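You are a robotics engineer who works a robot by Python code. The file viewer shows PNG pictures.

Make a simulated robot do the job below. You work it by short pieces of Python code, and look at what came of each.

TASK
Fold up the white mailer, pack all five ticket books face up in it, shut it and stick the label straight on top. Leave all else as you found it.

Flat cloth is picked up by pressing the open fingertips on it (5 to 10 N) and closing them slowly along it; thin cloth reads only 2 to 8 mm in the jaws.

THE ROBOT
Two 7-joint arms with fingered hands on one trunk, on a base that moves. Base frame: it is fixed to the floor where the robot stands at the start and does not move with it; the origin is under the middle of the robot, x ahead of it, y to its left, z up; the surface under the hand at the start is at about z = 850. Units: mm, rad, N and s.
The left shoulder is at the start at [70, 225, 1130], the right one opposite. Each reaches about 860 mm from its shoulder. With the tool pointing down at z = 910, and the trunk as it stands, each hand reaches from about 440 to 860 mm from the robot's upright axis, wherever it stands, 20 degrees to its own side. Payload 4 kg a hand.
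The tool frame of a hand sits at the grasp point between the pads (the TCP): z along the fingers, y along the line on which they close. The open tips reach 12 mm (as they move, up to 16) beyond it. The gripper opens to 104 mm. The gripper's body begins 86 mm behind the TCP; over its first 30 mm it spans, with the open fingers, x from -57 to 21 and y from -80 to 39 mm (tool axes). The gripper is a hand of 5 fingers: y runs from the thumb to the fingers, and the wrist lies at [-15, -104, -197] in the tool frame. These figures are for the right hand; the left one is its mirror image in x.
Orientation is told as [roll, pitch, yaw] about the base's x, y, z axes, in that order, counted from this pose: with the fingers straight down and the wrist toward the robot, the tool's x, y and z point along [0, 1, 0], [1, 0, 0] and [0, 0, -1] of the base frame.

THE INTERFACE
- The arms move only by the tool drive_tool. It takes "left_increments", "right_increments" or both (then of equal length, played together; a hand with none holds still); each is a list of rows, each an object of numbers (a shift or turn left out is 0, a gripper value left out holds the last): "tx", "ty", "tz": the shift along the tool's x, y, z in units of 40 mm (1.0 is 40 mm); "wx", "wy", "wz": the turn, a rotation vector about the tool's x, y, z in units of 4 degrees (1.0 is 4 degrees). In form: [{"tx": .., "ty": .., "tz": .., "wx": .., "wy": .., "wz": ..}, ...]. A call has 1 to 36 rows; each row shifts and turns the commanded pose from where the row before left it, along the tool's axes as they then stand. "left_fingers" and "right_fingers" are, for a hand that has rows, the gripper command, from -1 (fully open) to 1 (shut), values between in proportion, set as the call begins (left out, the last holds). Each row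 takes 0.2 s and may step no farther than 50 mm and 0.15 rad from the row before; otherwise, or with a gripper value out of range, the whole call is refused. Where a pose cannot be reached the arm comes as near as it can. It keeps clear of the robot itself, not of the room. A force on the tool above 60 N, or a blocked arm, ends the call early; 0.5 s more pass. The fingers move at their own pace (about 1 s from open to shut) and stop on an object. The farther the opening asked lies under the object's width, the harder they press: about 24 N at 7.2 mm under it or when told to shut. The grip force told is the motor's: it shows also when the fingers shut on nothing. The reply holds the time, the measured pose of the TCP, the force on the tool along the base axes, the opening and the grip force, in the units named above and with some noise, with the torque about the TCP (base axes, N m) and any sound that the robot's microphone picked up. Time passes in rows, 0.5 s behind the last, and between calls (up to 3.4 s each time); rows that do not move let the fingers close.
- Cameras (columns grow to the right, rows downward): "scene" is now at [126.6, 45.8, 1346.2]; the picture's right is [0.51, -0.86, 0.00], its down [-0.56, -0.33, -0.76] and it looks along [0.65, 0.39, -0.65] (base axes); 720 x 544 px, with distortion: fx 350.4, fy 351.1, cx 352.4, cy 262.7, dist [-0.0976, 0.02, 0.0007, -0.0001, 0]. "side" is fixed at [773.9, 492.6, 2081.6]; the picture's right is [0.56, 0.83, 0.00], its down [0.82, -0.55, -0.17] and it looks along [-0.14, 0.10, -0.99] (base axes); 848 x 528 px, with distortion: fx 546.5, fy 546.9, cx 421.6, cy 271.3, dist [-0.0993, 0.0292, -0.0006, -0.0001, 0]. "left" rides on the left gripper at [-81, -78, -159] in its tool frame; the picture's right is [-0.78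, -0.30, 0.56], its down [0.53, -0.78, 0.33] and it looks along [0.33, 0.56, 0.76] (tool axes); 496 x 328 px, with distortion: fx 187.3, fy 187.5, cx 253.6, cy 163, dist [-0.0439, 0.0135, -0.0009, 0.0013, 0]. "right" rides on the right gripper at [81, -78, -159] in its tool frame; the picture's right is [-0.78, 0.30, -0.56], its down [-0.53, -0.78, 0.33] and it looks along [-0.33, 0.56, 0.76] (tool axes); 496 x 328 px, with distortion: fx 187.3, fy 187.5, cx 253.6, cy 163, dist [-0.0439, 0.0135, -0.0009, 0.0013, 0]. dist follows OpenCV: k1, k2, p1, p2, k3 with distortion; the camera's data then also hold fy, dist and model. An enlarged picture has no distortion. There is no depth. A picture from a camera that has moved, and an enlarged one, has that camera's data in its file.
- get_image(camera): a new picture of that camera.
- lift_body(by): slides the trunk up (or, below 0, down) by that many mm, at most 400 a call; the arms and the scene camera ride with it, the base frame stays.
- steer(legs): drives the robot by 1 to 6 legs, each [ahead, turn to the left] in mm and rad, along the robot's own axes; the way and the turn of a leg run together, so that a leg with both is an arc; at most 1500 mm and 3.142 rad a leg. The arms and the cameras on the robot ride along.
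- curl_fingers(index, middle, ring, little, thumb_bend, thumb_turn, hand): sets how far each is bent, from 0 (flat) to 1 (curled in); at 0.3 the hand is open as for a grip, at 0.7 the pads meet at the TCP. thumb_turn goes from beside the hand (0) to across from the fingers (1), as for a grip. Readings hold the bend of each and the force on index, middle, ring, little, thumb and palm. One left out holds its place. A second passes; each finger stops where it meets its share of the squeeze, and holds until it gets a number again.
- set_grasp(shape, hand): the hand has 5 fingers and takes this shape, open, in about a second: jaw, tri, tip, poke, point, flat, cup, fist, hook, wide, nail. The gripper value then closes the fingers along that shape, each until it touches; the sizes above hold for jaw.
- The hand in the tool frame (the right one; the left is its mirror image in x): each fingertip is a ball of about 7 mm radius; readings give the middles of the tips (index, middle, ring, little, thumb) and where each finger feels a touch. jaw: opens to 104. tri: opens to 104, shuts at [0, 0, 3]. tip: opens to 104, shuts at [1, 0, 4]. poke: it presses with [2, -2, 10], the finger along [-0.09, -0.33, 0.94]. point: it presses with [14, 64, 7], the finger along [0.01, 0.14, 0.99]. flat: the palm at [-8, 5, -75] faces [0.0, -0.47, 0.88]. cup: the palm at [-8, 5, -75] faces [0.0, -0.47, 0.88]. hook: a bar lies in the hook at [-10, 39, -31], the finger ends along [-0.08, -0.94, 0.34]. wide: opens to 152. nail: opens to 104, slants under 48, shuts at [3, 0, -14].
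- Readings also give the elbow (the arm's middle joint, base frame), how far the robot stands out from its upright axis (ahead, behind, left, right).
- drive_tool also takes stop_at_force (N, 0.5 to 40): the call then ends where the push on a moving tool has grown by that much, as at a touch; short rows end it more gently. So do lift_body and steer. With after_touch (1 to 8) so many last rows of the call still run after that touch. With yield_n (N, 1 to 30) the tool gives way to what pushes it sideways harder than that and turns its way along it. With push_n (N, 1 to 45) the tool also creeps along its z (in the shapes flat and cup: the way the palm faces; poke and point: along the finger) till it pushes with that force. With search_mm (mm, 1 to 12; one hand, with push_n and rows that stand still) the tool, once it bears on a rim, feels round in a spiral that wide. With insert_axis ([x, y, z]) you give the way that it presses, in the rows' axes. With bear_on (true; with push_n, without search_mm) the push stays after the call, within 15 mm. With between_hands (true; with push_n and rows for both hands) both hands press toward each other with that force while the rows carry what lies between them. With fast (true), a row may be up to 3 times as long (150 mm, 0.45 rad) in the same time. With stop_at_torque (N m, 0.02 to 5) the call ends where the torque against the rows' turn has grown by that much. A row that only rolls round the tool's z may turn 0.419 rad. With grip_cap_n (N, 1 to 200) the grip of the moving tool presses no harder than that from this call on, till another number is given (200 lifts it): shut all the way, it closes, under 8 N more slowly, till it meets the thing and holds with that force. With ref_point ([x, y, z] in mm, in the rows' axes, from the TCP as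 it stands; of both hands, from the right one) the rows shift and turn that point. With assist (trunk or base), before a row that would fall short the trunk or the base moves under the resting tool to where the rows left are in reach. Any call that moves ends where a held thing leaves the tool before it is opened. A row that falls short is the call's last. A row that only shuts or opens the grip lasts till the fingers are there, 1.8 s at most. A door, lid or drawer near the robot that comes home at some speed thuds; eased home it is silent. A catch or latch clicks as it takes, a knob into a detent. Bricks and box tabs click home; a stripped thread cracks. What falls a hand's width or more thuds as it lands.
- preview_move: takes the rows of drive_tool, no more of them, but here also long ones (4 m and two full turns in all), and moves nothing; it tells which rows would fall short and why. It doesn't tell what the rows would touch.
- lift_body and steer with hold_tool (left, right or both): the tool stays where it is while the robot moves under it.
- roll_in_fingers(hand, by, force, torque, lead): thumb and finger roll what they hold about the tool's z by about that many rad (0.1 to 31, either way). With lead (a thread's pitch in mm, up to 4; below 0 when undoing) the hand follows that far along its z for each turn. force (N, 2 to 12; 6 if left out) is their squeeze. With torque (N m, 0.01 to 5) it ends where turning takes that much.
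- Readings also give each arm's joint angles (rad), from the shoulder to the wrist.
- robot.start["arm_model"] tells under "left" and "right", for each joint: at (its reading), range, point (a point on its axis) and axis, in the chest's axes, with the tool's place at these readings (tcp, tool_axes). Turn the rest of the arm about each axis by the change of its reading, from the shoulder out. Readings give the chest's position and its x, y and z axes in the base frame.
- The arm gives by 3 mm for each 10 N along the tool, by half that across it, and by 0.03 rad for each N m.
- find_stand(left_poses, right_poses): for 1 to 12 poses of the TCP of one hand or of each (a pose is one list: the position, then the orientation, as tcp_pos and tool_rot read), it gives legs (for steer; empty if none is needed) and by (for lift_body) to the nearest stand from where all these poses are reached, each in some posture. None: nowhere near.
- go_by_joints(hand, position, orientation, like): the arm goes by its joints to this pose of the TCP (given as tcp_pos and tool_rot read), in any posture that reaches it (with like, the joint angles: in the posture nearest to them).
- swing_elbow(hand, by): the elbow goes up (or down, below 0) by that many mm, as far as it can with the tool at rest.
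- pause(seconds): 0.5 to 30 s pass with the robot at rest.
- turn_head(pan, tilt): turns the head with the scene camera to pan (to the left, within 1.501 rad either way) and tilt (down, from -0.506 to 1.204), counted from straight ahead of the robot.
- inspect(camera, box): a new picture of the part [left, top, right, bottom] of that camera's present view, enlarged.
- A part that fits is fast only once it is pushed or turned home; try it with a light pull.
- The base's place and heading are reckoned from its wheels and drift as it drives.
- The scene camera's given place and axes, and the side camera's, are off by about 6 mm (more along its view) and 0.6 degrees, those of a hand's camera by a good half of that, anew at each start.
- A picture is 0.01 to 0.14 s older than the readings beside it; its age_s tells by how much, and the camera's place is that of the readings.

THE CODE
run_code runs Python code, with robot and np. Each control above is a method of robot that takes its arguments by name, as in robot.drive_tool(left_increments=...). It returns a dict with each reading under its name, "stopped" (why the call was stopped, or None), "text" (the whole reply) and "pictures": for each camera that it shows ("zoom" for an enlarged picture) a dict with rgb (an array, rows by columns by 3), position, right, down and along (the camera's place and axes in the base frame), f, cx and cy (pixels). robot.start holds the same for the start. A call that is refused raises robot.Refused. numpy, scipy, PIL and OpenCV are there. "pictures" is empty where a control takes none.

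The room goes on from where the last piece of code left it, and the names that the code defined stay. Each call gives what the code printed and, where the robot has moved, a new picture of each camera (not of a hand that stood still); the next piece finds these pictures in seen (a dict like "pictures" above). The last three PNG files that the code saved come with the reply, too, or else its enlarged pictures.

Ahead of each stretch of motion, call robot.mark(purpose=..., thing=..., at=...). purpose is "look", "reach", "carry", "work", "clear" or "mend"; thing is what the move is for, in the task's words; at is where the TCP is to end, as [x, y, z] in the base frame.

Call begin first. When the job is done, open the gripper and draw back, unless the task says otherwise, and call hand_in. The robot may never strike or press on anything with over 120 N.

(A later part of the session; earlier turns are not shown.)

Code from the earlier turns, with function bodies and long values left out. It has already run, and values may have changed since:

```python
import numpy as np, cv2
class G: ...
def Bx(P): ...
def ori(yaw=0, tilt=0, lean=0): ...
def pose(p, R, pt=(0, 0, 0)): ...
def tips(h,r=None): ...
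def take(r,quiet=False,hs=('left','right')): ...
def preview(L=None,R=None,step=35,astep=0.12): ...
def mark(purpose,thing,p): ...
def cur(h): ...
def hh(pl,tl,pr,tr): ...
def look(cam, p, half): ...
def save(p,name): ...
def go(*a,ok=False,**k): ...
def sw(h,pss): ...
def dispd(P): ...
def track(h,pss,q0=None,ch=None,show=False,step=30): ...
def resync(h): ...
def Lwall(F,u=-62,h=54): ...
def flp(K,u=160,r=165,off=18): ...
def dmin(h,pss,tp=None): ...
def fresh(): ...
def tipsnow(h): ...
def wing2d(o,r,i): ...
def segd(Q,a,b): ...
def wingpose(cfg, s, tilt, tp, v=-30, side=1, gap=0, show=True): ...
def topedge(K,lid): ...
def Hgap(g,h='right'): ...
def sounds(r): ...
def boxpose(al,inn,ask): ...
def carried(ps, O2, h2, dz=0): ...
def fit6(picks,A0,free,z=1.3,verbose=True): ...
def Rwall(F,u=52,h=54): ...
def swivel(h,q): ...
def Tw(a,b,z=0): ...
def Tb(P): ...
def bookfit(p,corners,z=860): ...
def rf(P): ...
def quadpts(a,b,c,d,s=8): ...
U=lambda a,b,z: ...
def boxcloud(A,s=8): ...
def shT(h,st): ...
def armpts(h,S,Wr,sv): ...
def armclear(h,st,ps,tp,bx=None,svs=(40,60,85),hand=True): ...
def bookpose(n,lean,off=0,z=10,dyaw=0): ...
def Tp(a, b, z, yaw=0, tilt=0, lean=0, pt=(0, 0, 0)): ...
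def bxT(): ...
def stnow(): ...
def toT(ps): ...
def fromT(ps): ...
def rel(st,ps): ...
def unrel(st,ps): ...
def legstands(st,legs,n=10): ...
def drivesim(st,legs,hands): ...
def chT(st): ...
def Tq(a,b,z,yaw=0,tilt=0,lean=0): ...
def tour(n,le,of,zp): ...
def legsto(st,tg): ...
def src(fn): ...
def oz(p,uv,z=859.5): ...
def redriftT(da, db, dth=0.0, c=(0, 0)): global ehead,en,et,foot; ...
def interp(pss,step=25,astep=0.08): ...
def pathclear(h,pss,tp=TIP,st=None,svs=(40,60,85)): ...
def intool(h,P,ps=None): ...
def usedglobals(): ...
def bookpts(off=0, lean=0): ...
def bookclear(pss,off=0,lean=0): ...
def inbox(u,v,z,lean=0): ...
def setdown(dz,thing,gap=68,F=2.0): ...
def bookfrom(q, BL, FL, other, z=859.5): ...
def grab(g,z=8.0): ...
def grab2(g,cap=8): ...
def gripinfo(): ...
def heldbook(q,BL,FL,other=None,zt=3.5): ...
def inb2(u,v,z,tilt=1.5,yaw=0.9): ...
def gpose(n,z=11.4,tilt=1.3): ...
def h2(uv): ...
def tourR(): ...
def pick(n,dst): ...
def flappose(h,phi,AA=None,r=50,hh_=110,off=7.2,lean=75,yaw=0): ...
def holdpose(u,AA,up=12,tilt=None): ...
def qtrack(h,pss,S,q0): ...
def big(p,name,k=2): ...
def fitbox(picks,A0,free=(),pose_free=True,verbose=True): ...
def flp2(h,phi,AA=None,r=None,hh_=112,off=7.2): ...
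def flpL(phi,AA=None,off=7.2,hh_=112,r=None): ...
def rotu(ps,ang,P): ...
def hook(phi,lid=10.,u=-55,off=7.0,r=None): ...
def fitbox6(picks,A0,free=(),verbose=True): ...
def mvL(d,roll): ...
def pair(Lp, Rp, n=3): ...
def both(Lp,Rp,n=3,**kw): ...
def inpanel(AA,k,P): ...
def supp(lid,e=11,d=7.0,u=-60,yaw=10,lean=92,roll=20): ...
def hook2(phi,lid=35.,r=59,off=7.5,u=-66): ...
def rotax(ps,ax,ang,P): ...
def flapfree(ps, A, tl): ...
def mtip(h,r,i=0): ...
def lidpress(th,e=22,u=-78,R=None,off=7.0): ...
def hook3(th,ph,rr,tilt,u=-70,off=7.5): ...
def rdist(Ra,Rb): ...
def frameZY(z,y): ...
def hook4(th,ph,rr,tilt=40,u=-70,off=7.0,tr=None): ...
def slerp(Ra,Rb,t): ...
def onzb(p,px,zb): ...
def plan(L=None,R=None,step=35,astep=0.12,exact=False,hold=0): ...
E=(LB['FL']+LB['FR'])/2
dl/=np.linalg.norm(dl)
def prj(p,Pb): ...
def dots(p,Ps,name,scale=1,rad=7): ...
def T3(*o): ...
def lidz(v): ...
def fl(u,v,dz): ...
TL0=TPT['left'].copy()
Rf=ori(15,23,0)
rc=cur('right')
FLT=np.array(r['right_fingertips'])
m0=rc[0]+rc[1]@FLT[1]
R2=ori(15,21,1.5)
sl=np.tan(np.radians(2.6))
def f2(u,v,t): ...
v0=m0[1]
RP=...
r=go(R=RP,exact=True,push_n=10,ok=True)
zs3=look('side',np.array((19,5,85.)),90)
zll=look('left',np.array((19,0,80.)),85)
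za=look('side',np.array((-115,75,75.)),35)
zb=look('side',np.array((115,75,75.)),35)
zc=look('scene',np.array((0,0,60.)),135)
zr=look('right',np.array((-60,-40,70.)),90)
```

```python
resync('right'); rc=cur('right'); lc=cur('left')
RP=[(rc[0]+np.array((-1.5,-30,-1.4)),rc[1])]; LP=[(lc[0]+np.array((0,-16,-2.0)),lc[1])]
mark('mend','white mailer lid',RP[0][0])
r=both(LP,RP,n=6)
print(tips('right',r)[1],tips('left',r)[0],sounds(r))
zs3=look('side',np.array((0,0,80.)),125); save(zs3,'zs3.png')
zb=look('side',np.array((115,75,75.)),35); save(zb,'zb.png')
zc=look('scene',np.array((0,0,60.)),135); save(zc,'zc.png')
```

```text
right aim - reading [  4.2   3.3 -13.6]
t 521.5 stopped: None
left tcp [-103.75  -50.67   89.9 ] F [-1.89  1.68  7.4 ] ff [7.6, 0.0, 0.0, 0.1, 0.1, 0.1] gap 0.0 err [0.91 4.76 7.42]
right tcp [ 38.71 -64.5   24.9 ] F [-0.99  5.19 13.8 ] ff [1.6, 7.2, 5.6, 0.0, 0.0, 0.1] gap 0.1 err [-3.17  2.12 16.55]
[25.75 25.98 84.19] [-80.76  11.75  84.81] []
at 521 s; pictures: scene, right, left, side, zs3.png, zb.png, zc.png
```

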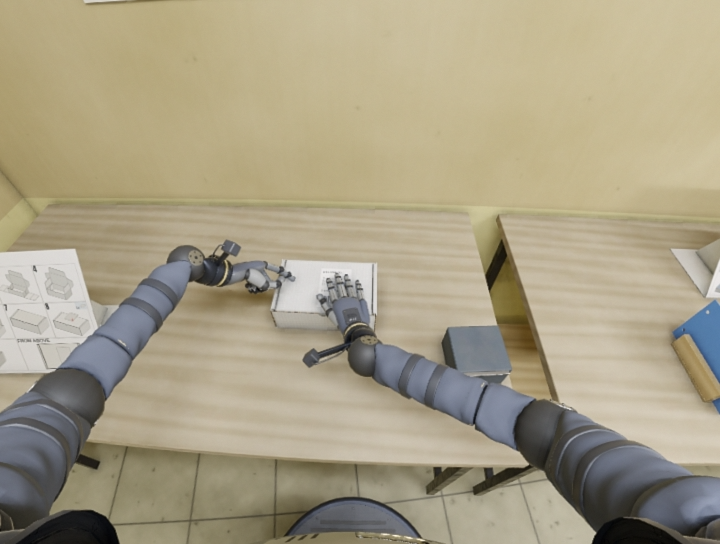

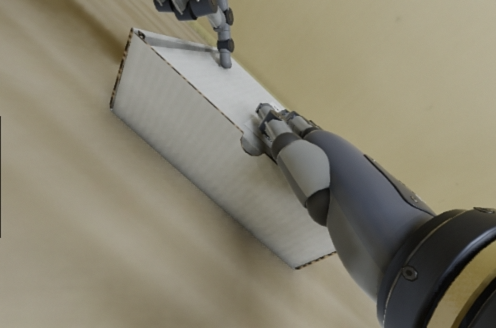

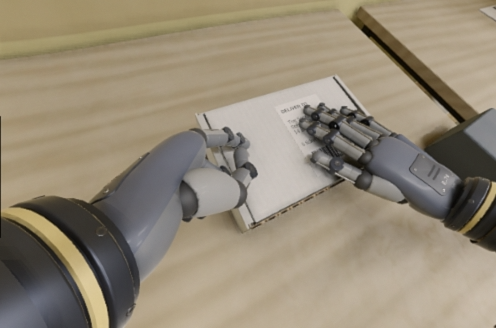

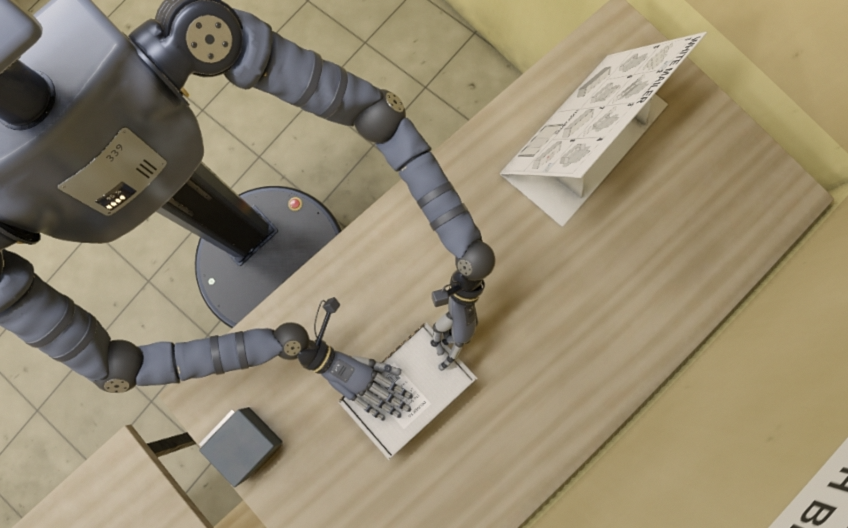

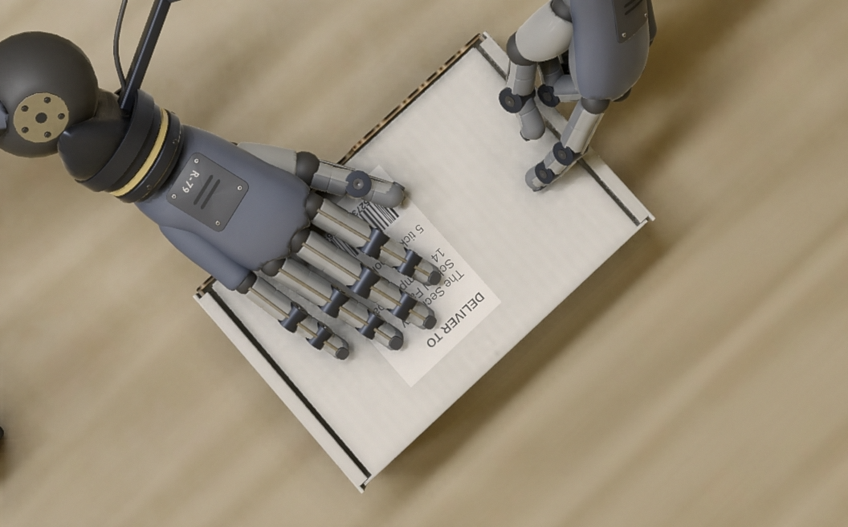

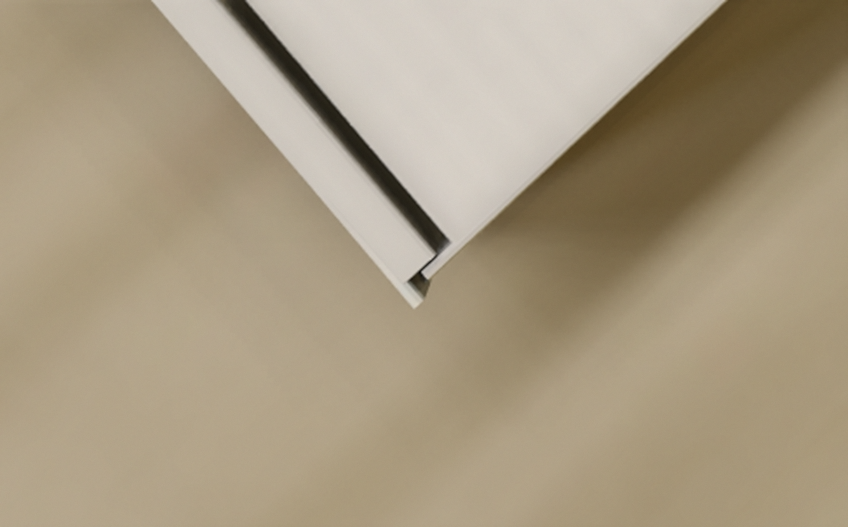

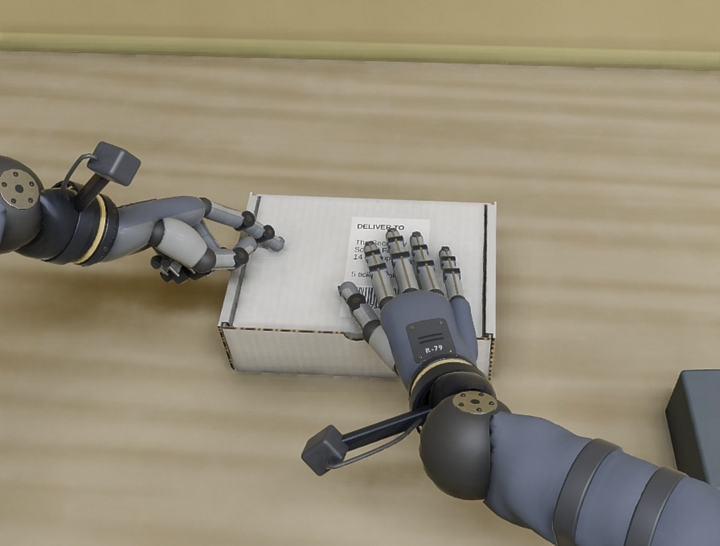

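```python
rc=cur('right'); lc=cur('left')
RP=[(rc[0]+np.array((-2,-1,22)),rc[1]),(rc[0]+np.array((8,-16,62)),rc[1])]
LP=[(lc[0]+np.array((0,0,16)),lc[1]),(lc[0]+np.array((-14,-8,52)),lc[1])]
mark('clear','white mailer',RP[-1][0])
r=both(LP,RP,n=3)
print(sounds(r))
zs3=look('side',np.array((0,0,80.)),125); save(zs3,'zs3.png')
zr=look('right',np.array((-10,-20,75.)),120); big(zr,'zr.png')
zll=look('left',np.array((30,0,80.)),100); big(zll,'zll2.png')
```

```text
t 523.9 stopped: None
left tcp [-117.28  -62.91  135.9 ] F [-0.19  0.83  0.1 ] ff [0.0, 0.1, 0.0, 0.1, 0.1, 0.0] gap 95.9 err [1.38 0.52 1.42]
right tcp [ 48.99 -82.6   76.1 ] F [-0.34  0.45  0.3 ] ff [0.1, 0.1, 0.0, 0.0, 0.0, 0.0] gap 0.1 err [-0.89  0.01  5.75]
[]
at 524 s; pictures: scene, right, left, side, zs3.png, zr.png, zll2.png
```

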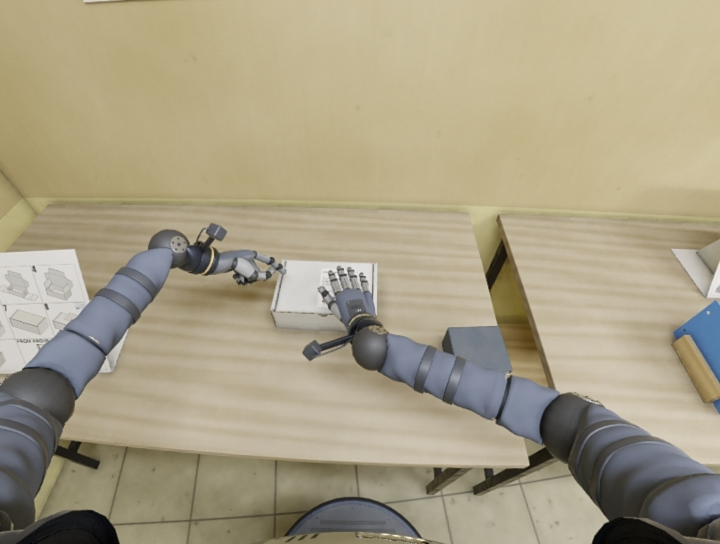

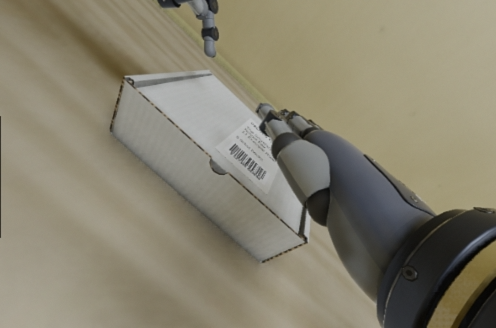

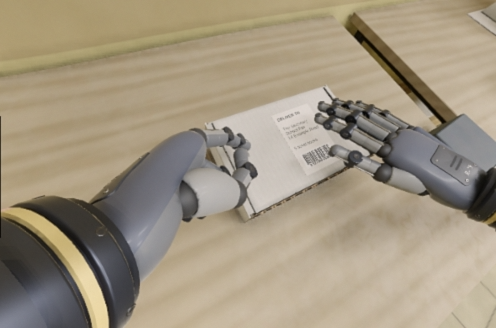

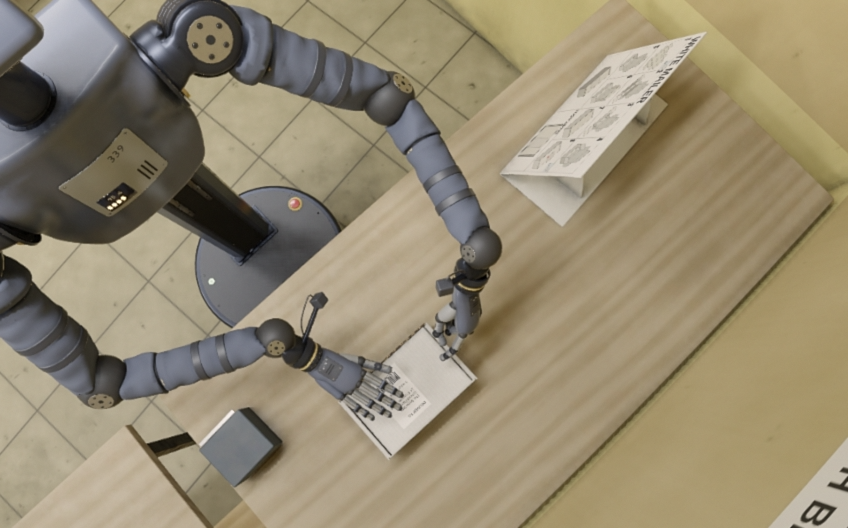

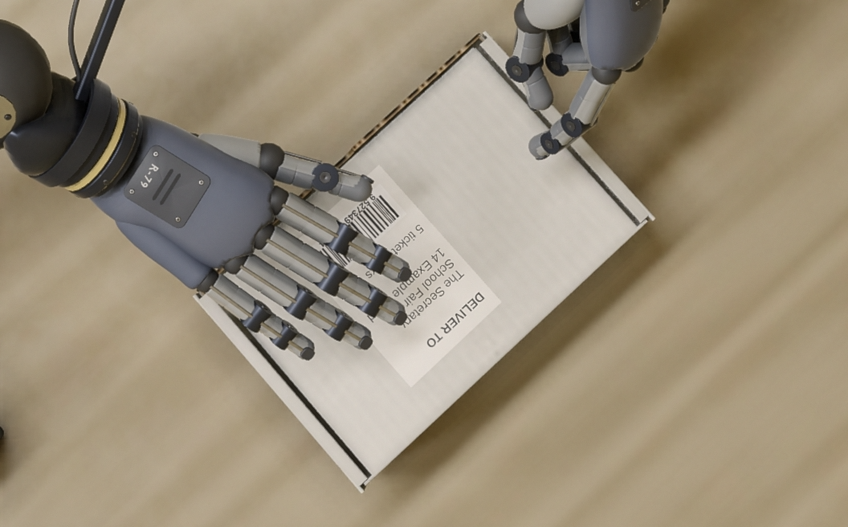

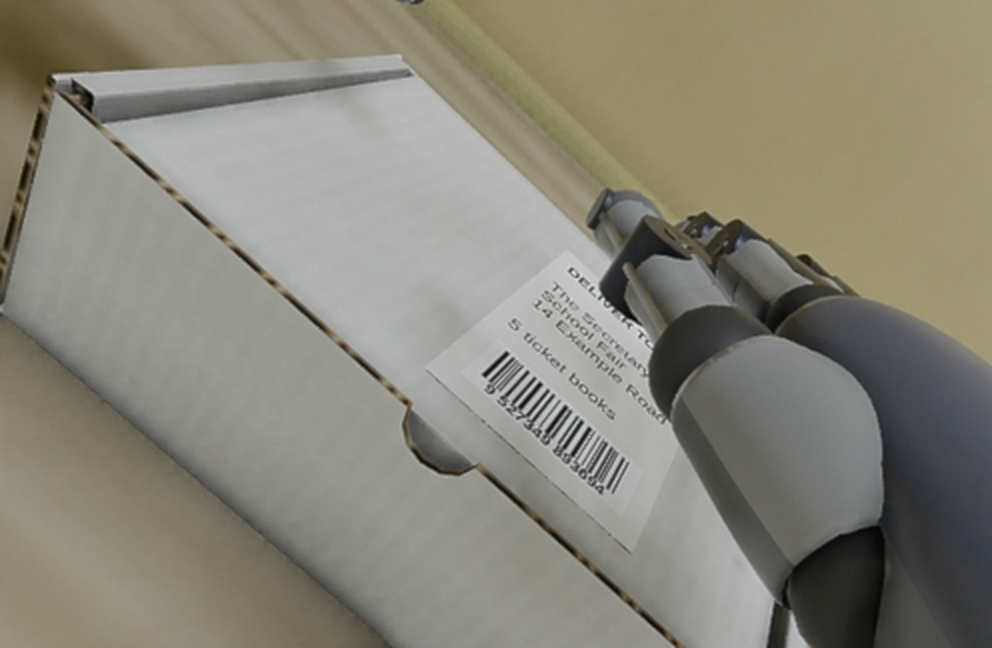

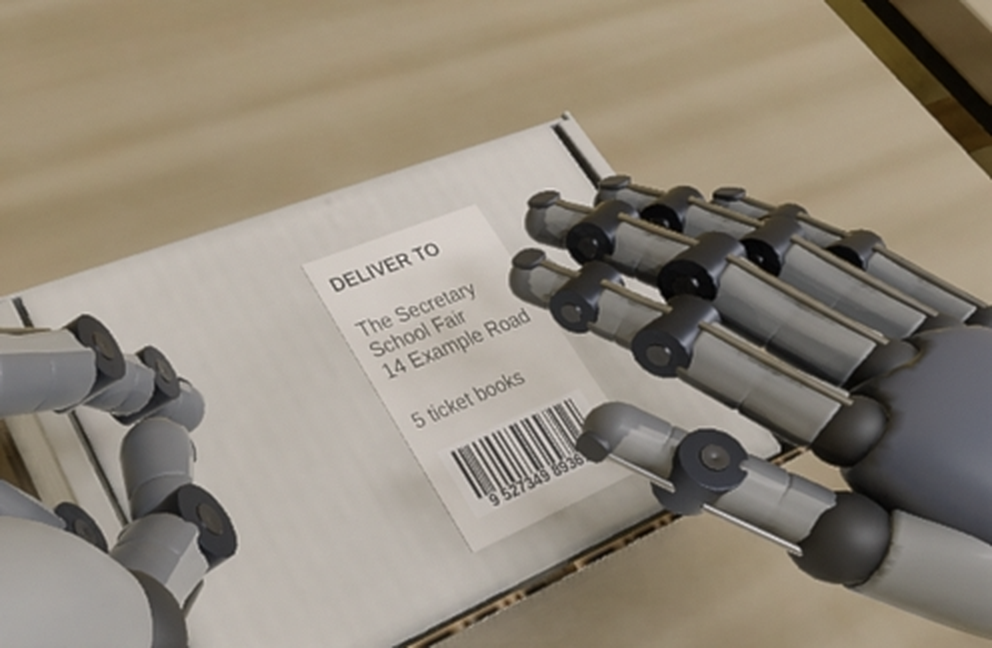

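```python
resync('right'); rc=cur('right'); lc=cur('left')
RP=[(rc[0]+np.array((85,-135,65)),rc[1])]
LP=[(lc[0]+np.array((-50,-95,80)),lc[1])]
print(Bx(r['left_elbow']),Bx(r['right_elbow']),Bx(Tw(516,300,267)),Bx(Tw(501,150,0)))
track('left',LP,show=True,step=40); track('right',RP,show=True,step=40)
print(sw('left',LP),sw('right',RP),hh(LP[0],TL0,RP[0],FLT))
preview(L=LP,R=RP)
```

```text
right aim - reading [0.2 0.5 0.6]
[-322.55 -401.67  335.1 ] [ 384.45 -374.76  275.  ] [-507.86  -74.7   267.  ] [-491.48 -224.56    0.  ]
[-169. -158.  214.] [ 0.58  1.1  -0.79  1.7   1.69 -0.95  0.34] (0, 4, 0.81) elb [-425. -480.  417.]
[ 134. -217.  142.] [ 0.14  0.57 -1.01  2.16 -0.38 -1.11  1.03] (0, 4, 0.35) elb [ 477. -502.  261.]
[452] [336] (235.8, 'indexT', 'th2')
5 rows: every row is in reach
left fingertips at the last pose, as now bent (base frame): [[682.0, 562.0, 1058.0], [626.0, 621.0, 1104.0], [622.0, 636.0, 1100.0], [622.0, 648.0, 1095.0], [658.0, 578.0, 1089.0]]
right fingertips at the last pose, as now bent (base frame): [[674.0, 312.0, 1048.0], [693.0, 296.0, 1046.0], [694.0, 272.0, 1047.0], [680.0, 241.0, 1051.0], [621.0, 320.0, 1056.0]]
at 524 s; pictures: scene, side
```

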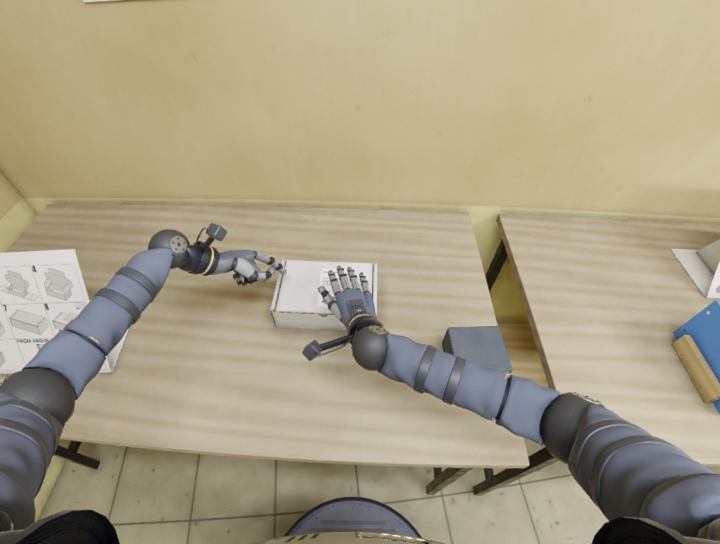

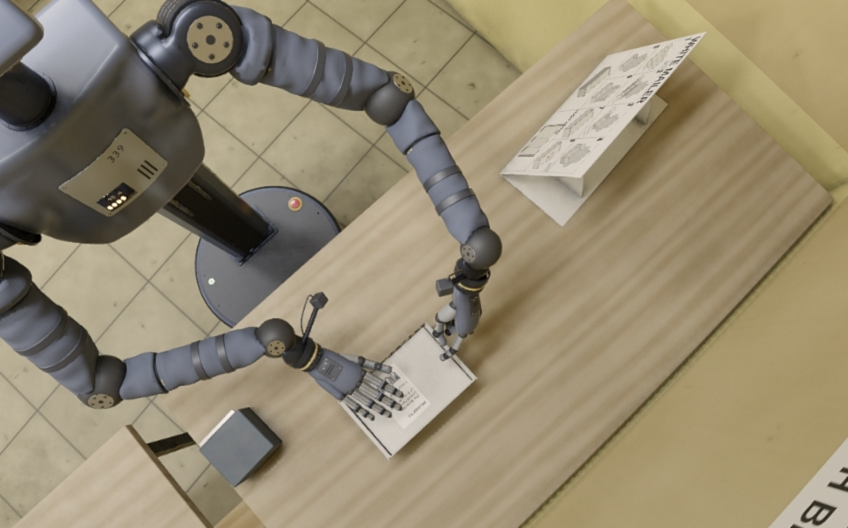

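```python
mark('clear','white mailer',RP[-1][0])
r=both(LP,RP,n=6)
r=robot.set_grasp(shape='jaw',hand='left'); take(r); print(sounds(r))
zs3=look('side',np.array((0,0,80.)),125); save(zs3,'zs3.png')
zc=look('scene',np.array((0,0,60.)),135); save(zc,'zc.png')
zr=look('right',np.array((0,-10,60.)),140); big(zr,'zr.png')
```

```text
t 525.7 stopped: None
left tcp [-168.49 -157.2   215.5 ] F [0.38 1.26 0.1 ] ff [0.0, 0.0, 0.0, 0.0, 0.0, 0.1] gap 95.9 err [0.18 1.22 1.02]
right tcp [ 135.47 -218.34  142.2 ] F [-1.4  -0.61 -0.1 ] ff [0.0, 0.0, 0.1, 0.1, 0.0, 0.0] gap 0.1 err [ 1.32 -1.27  0.53]
t 526.6 stopped: None
left tcp [-167.66 -159.24  215.3 ] F [ 0.44  0.24 -0.1 ] ff [0.0, 0.0, 0.0, 0.1, 0.0, 0.1] gap 93.7 err [ 1.01 -0.82  0.82]
right tcp [ 135.3  -218.82  142.5 ] F [ 0.58  0.52 -0.3 ] ff [0.0, 0.0, 0.0, 0.0, 0.0, 0.0] gap 0.1 err [ 1.16 -1.75  0.83]
[]
at 528 s; pictures: scene, right, left, side, zs3.png, zc.png, zr.png
```

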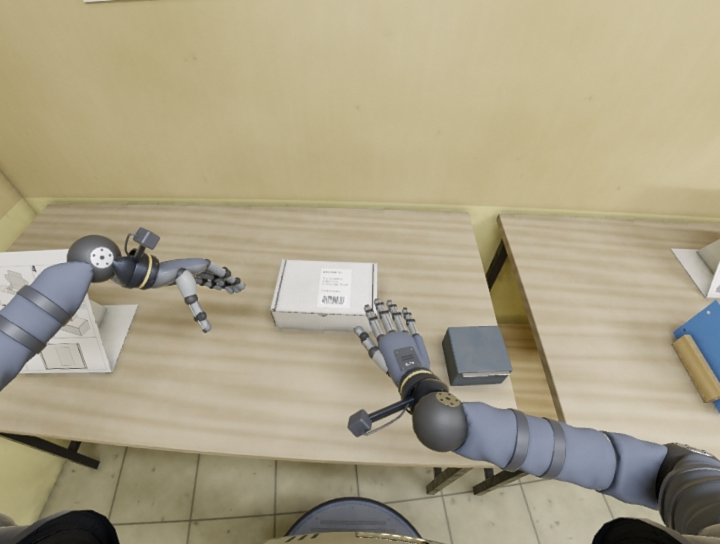

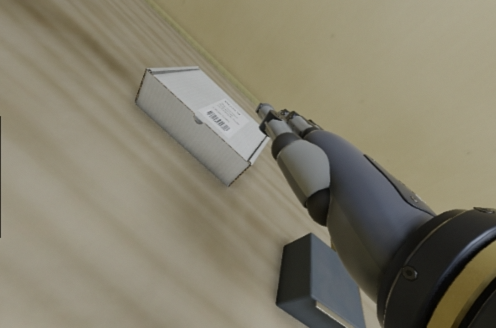

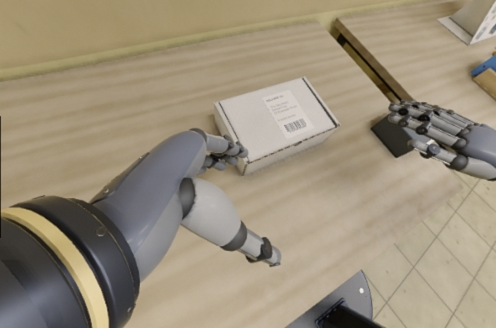

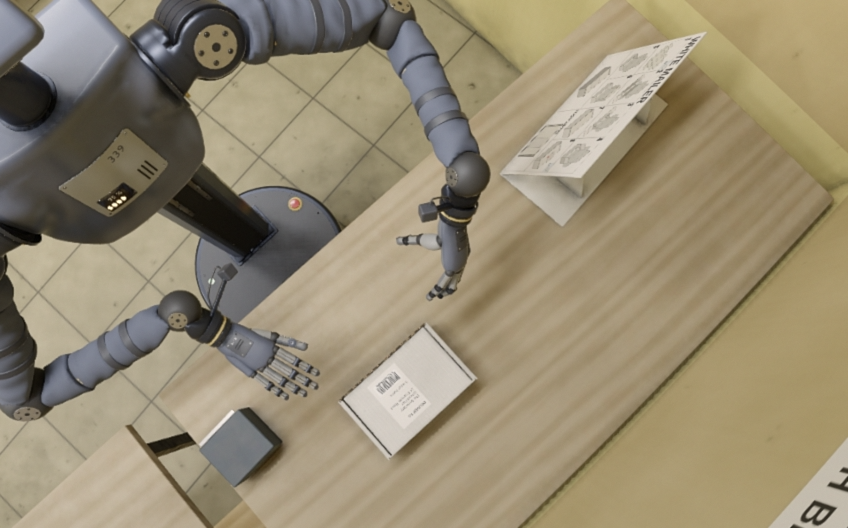

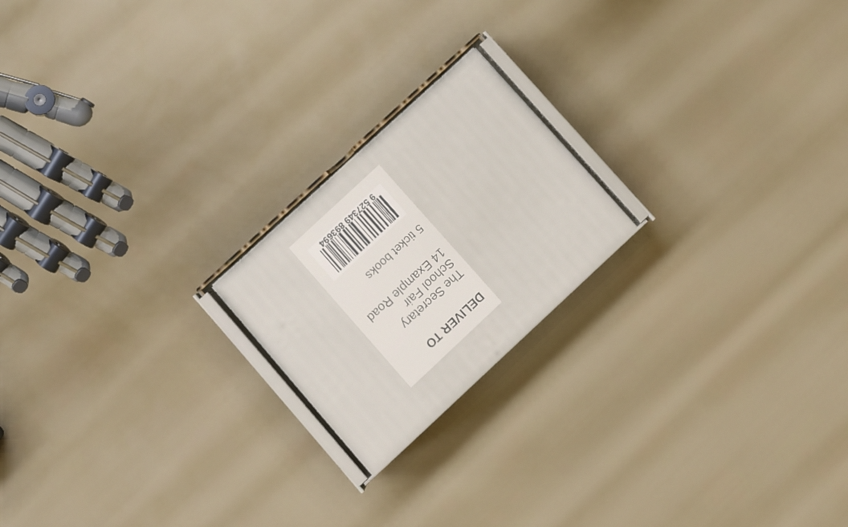

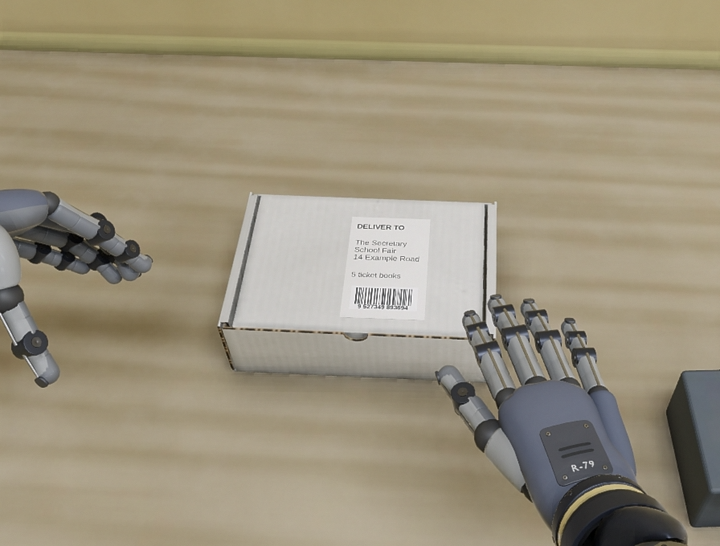

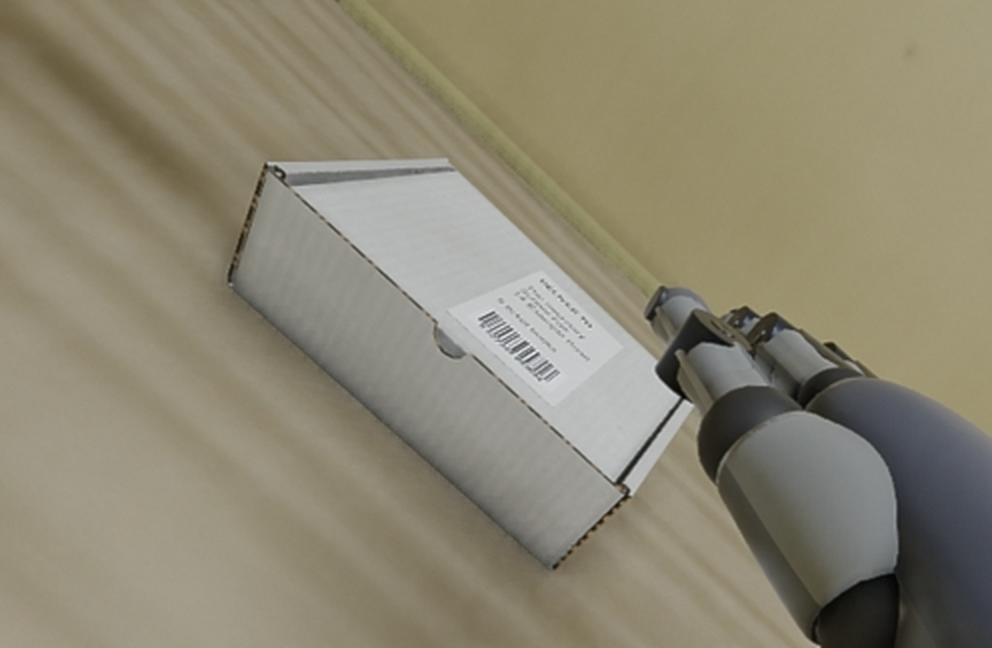

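```python
L4=[onzb(zs3,px,z)[:2] for px,z in [((501,301),81),((412,386),81),((290,247),76),((380,165),76)]]
B4=[onzb(zs3,px,79)[:2] for px in [(655,218),(362,492),(193,295),(486,32)]]
L4=np.array(L4);B4=np.array(B4)
def ang(Q): 
    a=(Q[1]-Q[0])+(Q[2]-Q[3]); b=(Q[0]-Q[3])+(Q[1]-Q[2]); return np.degrees(np.arctan2(a[1],a[0])),np.degrees(np.arctan2(-b[0],b[1]))
print(np.round(L4,1),np.round(B4,1),L4.mean(0)-B4.mean(0),ang(L4),ang(B4))
r=robot.pause(seconds=6); print(sounds(r))
z4=look('side',np.array((0,0,80.)),125); save(z4,'z4.png')
print(np.abs(z4['rgb'].astype(float)-zs3['rgb']).mean())
z5=look('left',np.array((15,0,70.)),120); big(z5,'z5.png')
z6=look('side',E+dl*30,110); save(z6,'z6.png')
```

```text
[[-18.3  49.5]
 [ 56.4  50.5]
 [ 57.7 -62.9]
 [-17.6 -63. ]] [[-123.6   76.6]
 [ 120.9   76.8]
 [ 121.2  -81.1]
 [-123.1  -80.1]] [20.68 -4.53] (np.float64(0.4445870935895867), np.float64(0.48522375115702115)) (np.float64(-0.09613119356249793), np.float64(0.16054144662864497))
[]
0.8746494337235807
at 538 s; pictures: scene, side, z4.png, z5.png, z6.png
```

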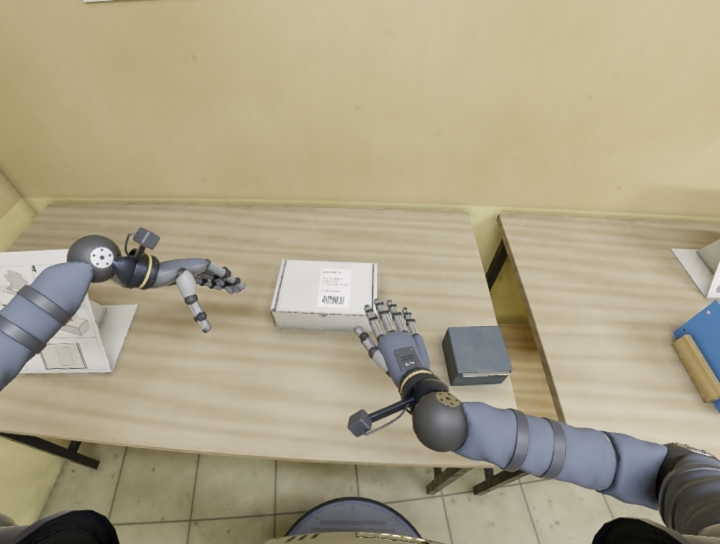

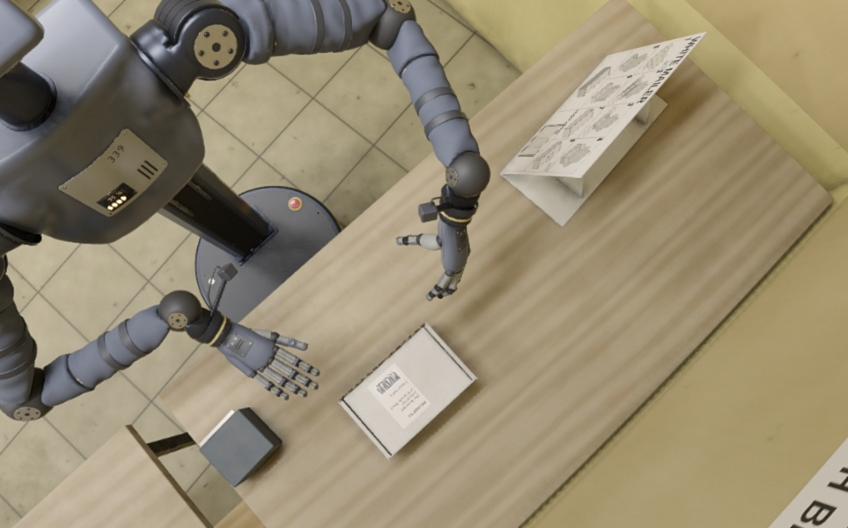

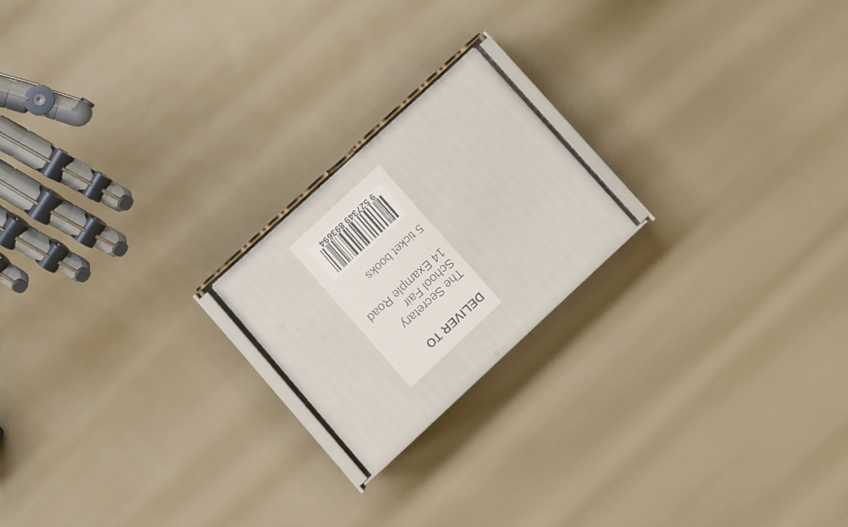

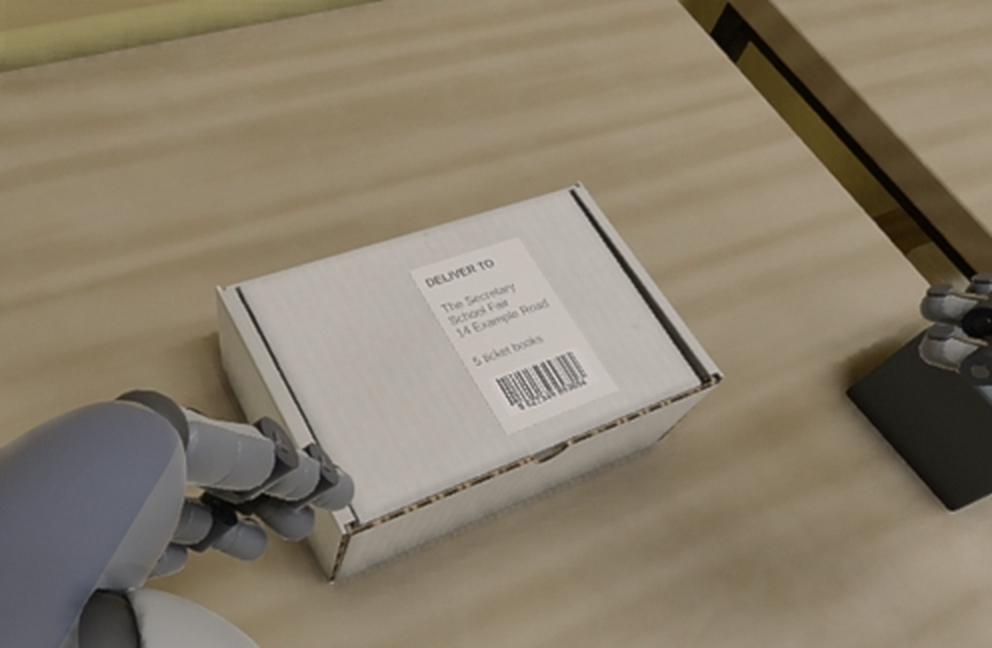

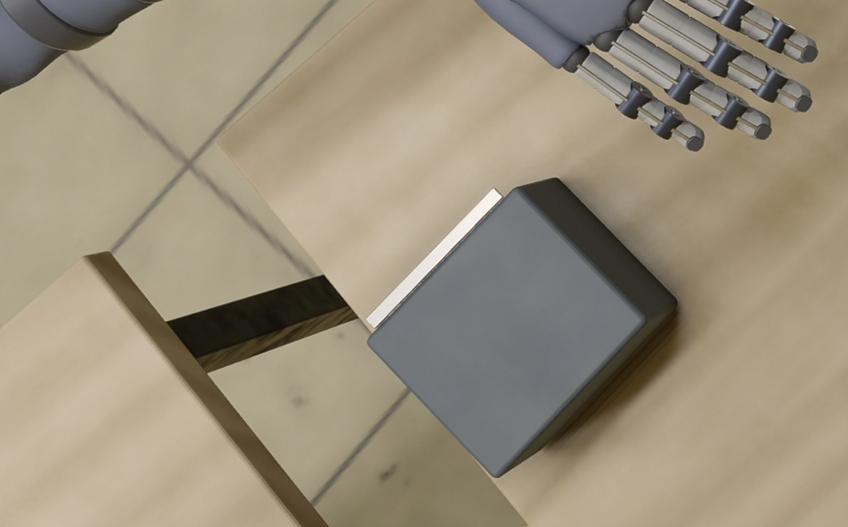

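Request:
hand_in()

```text
Handed in.
```

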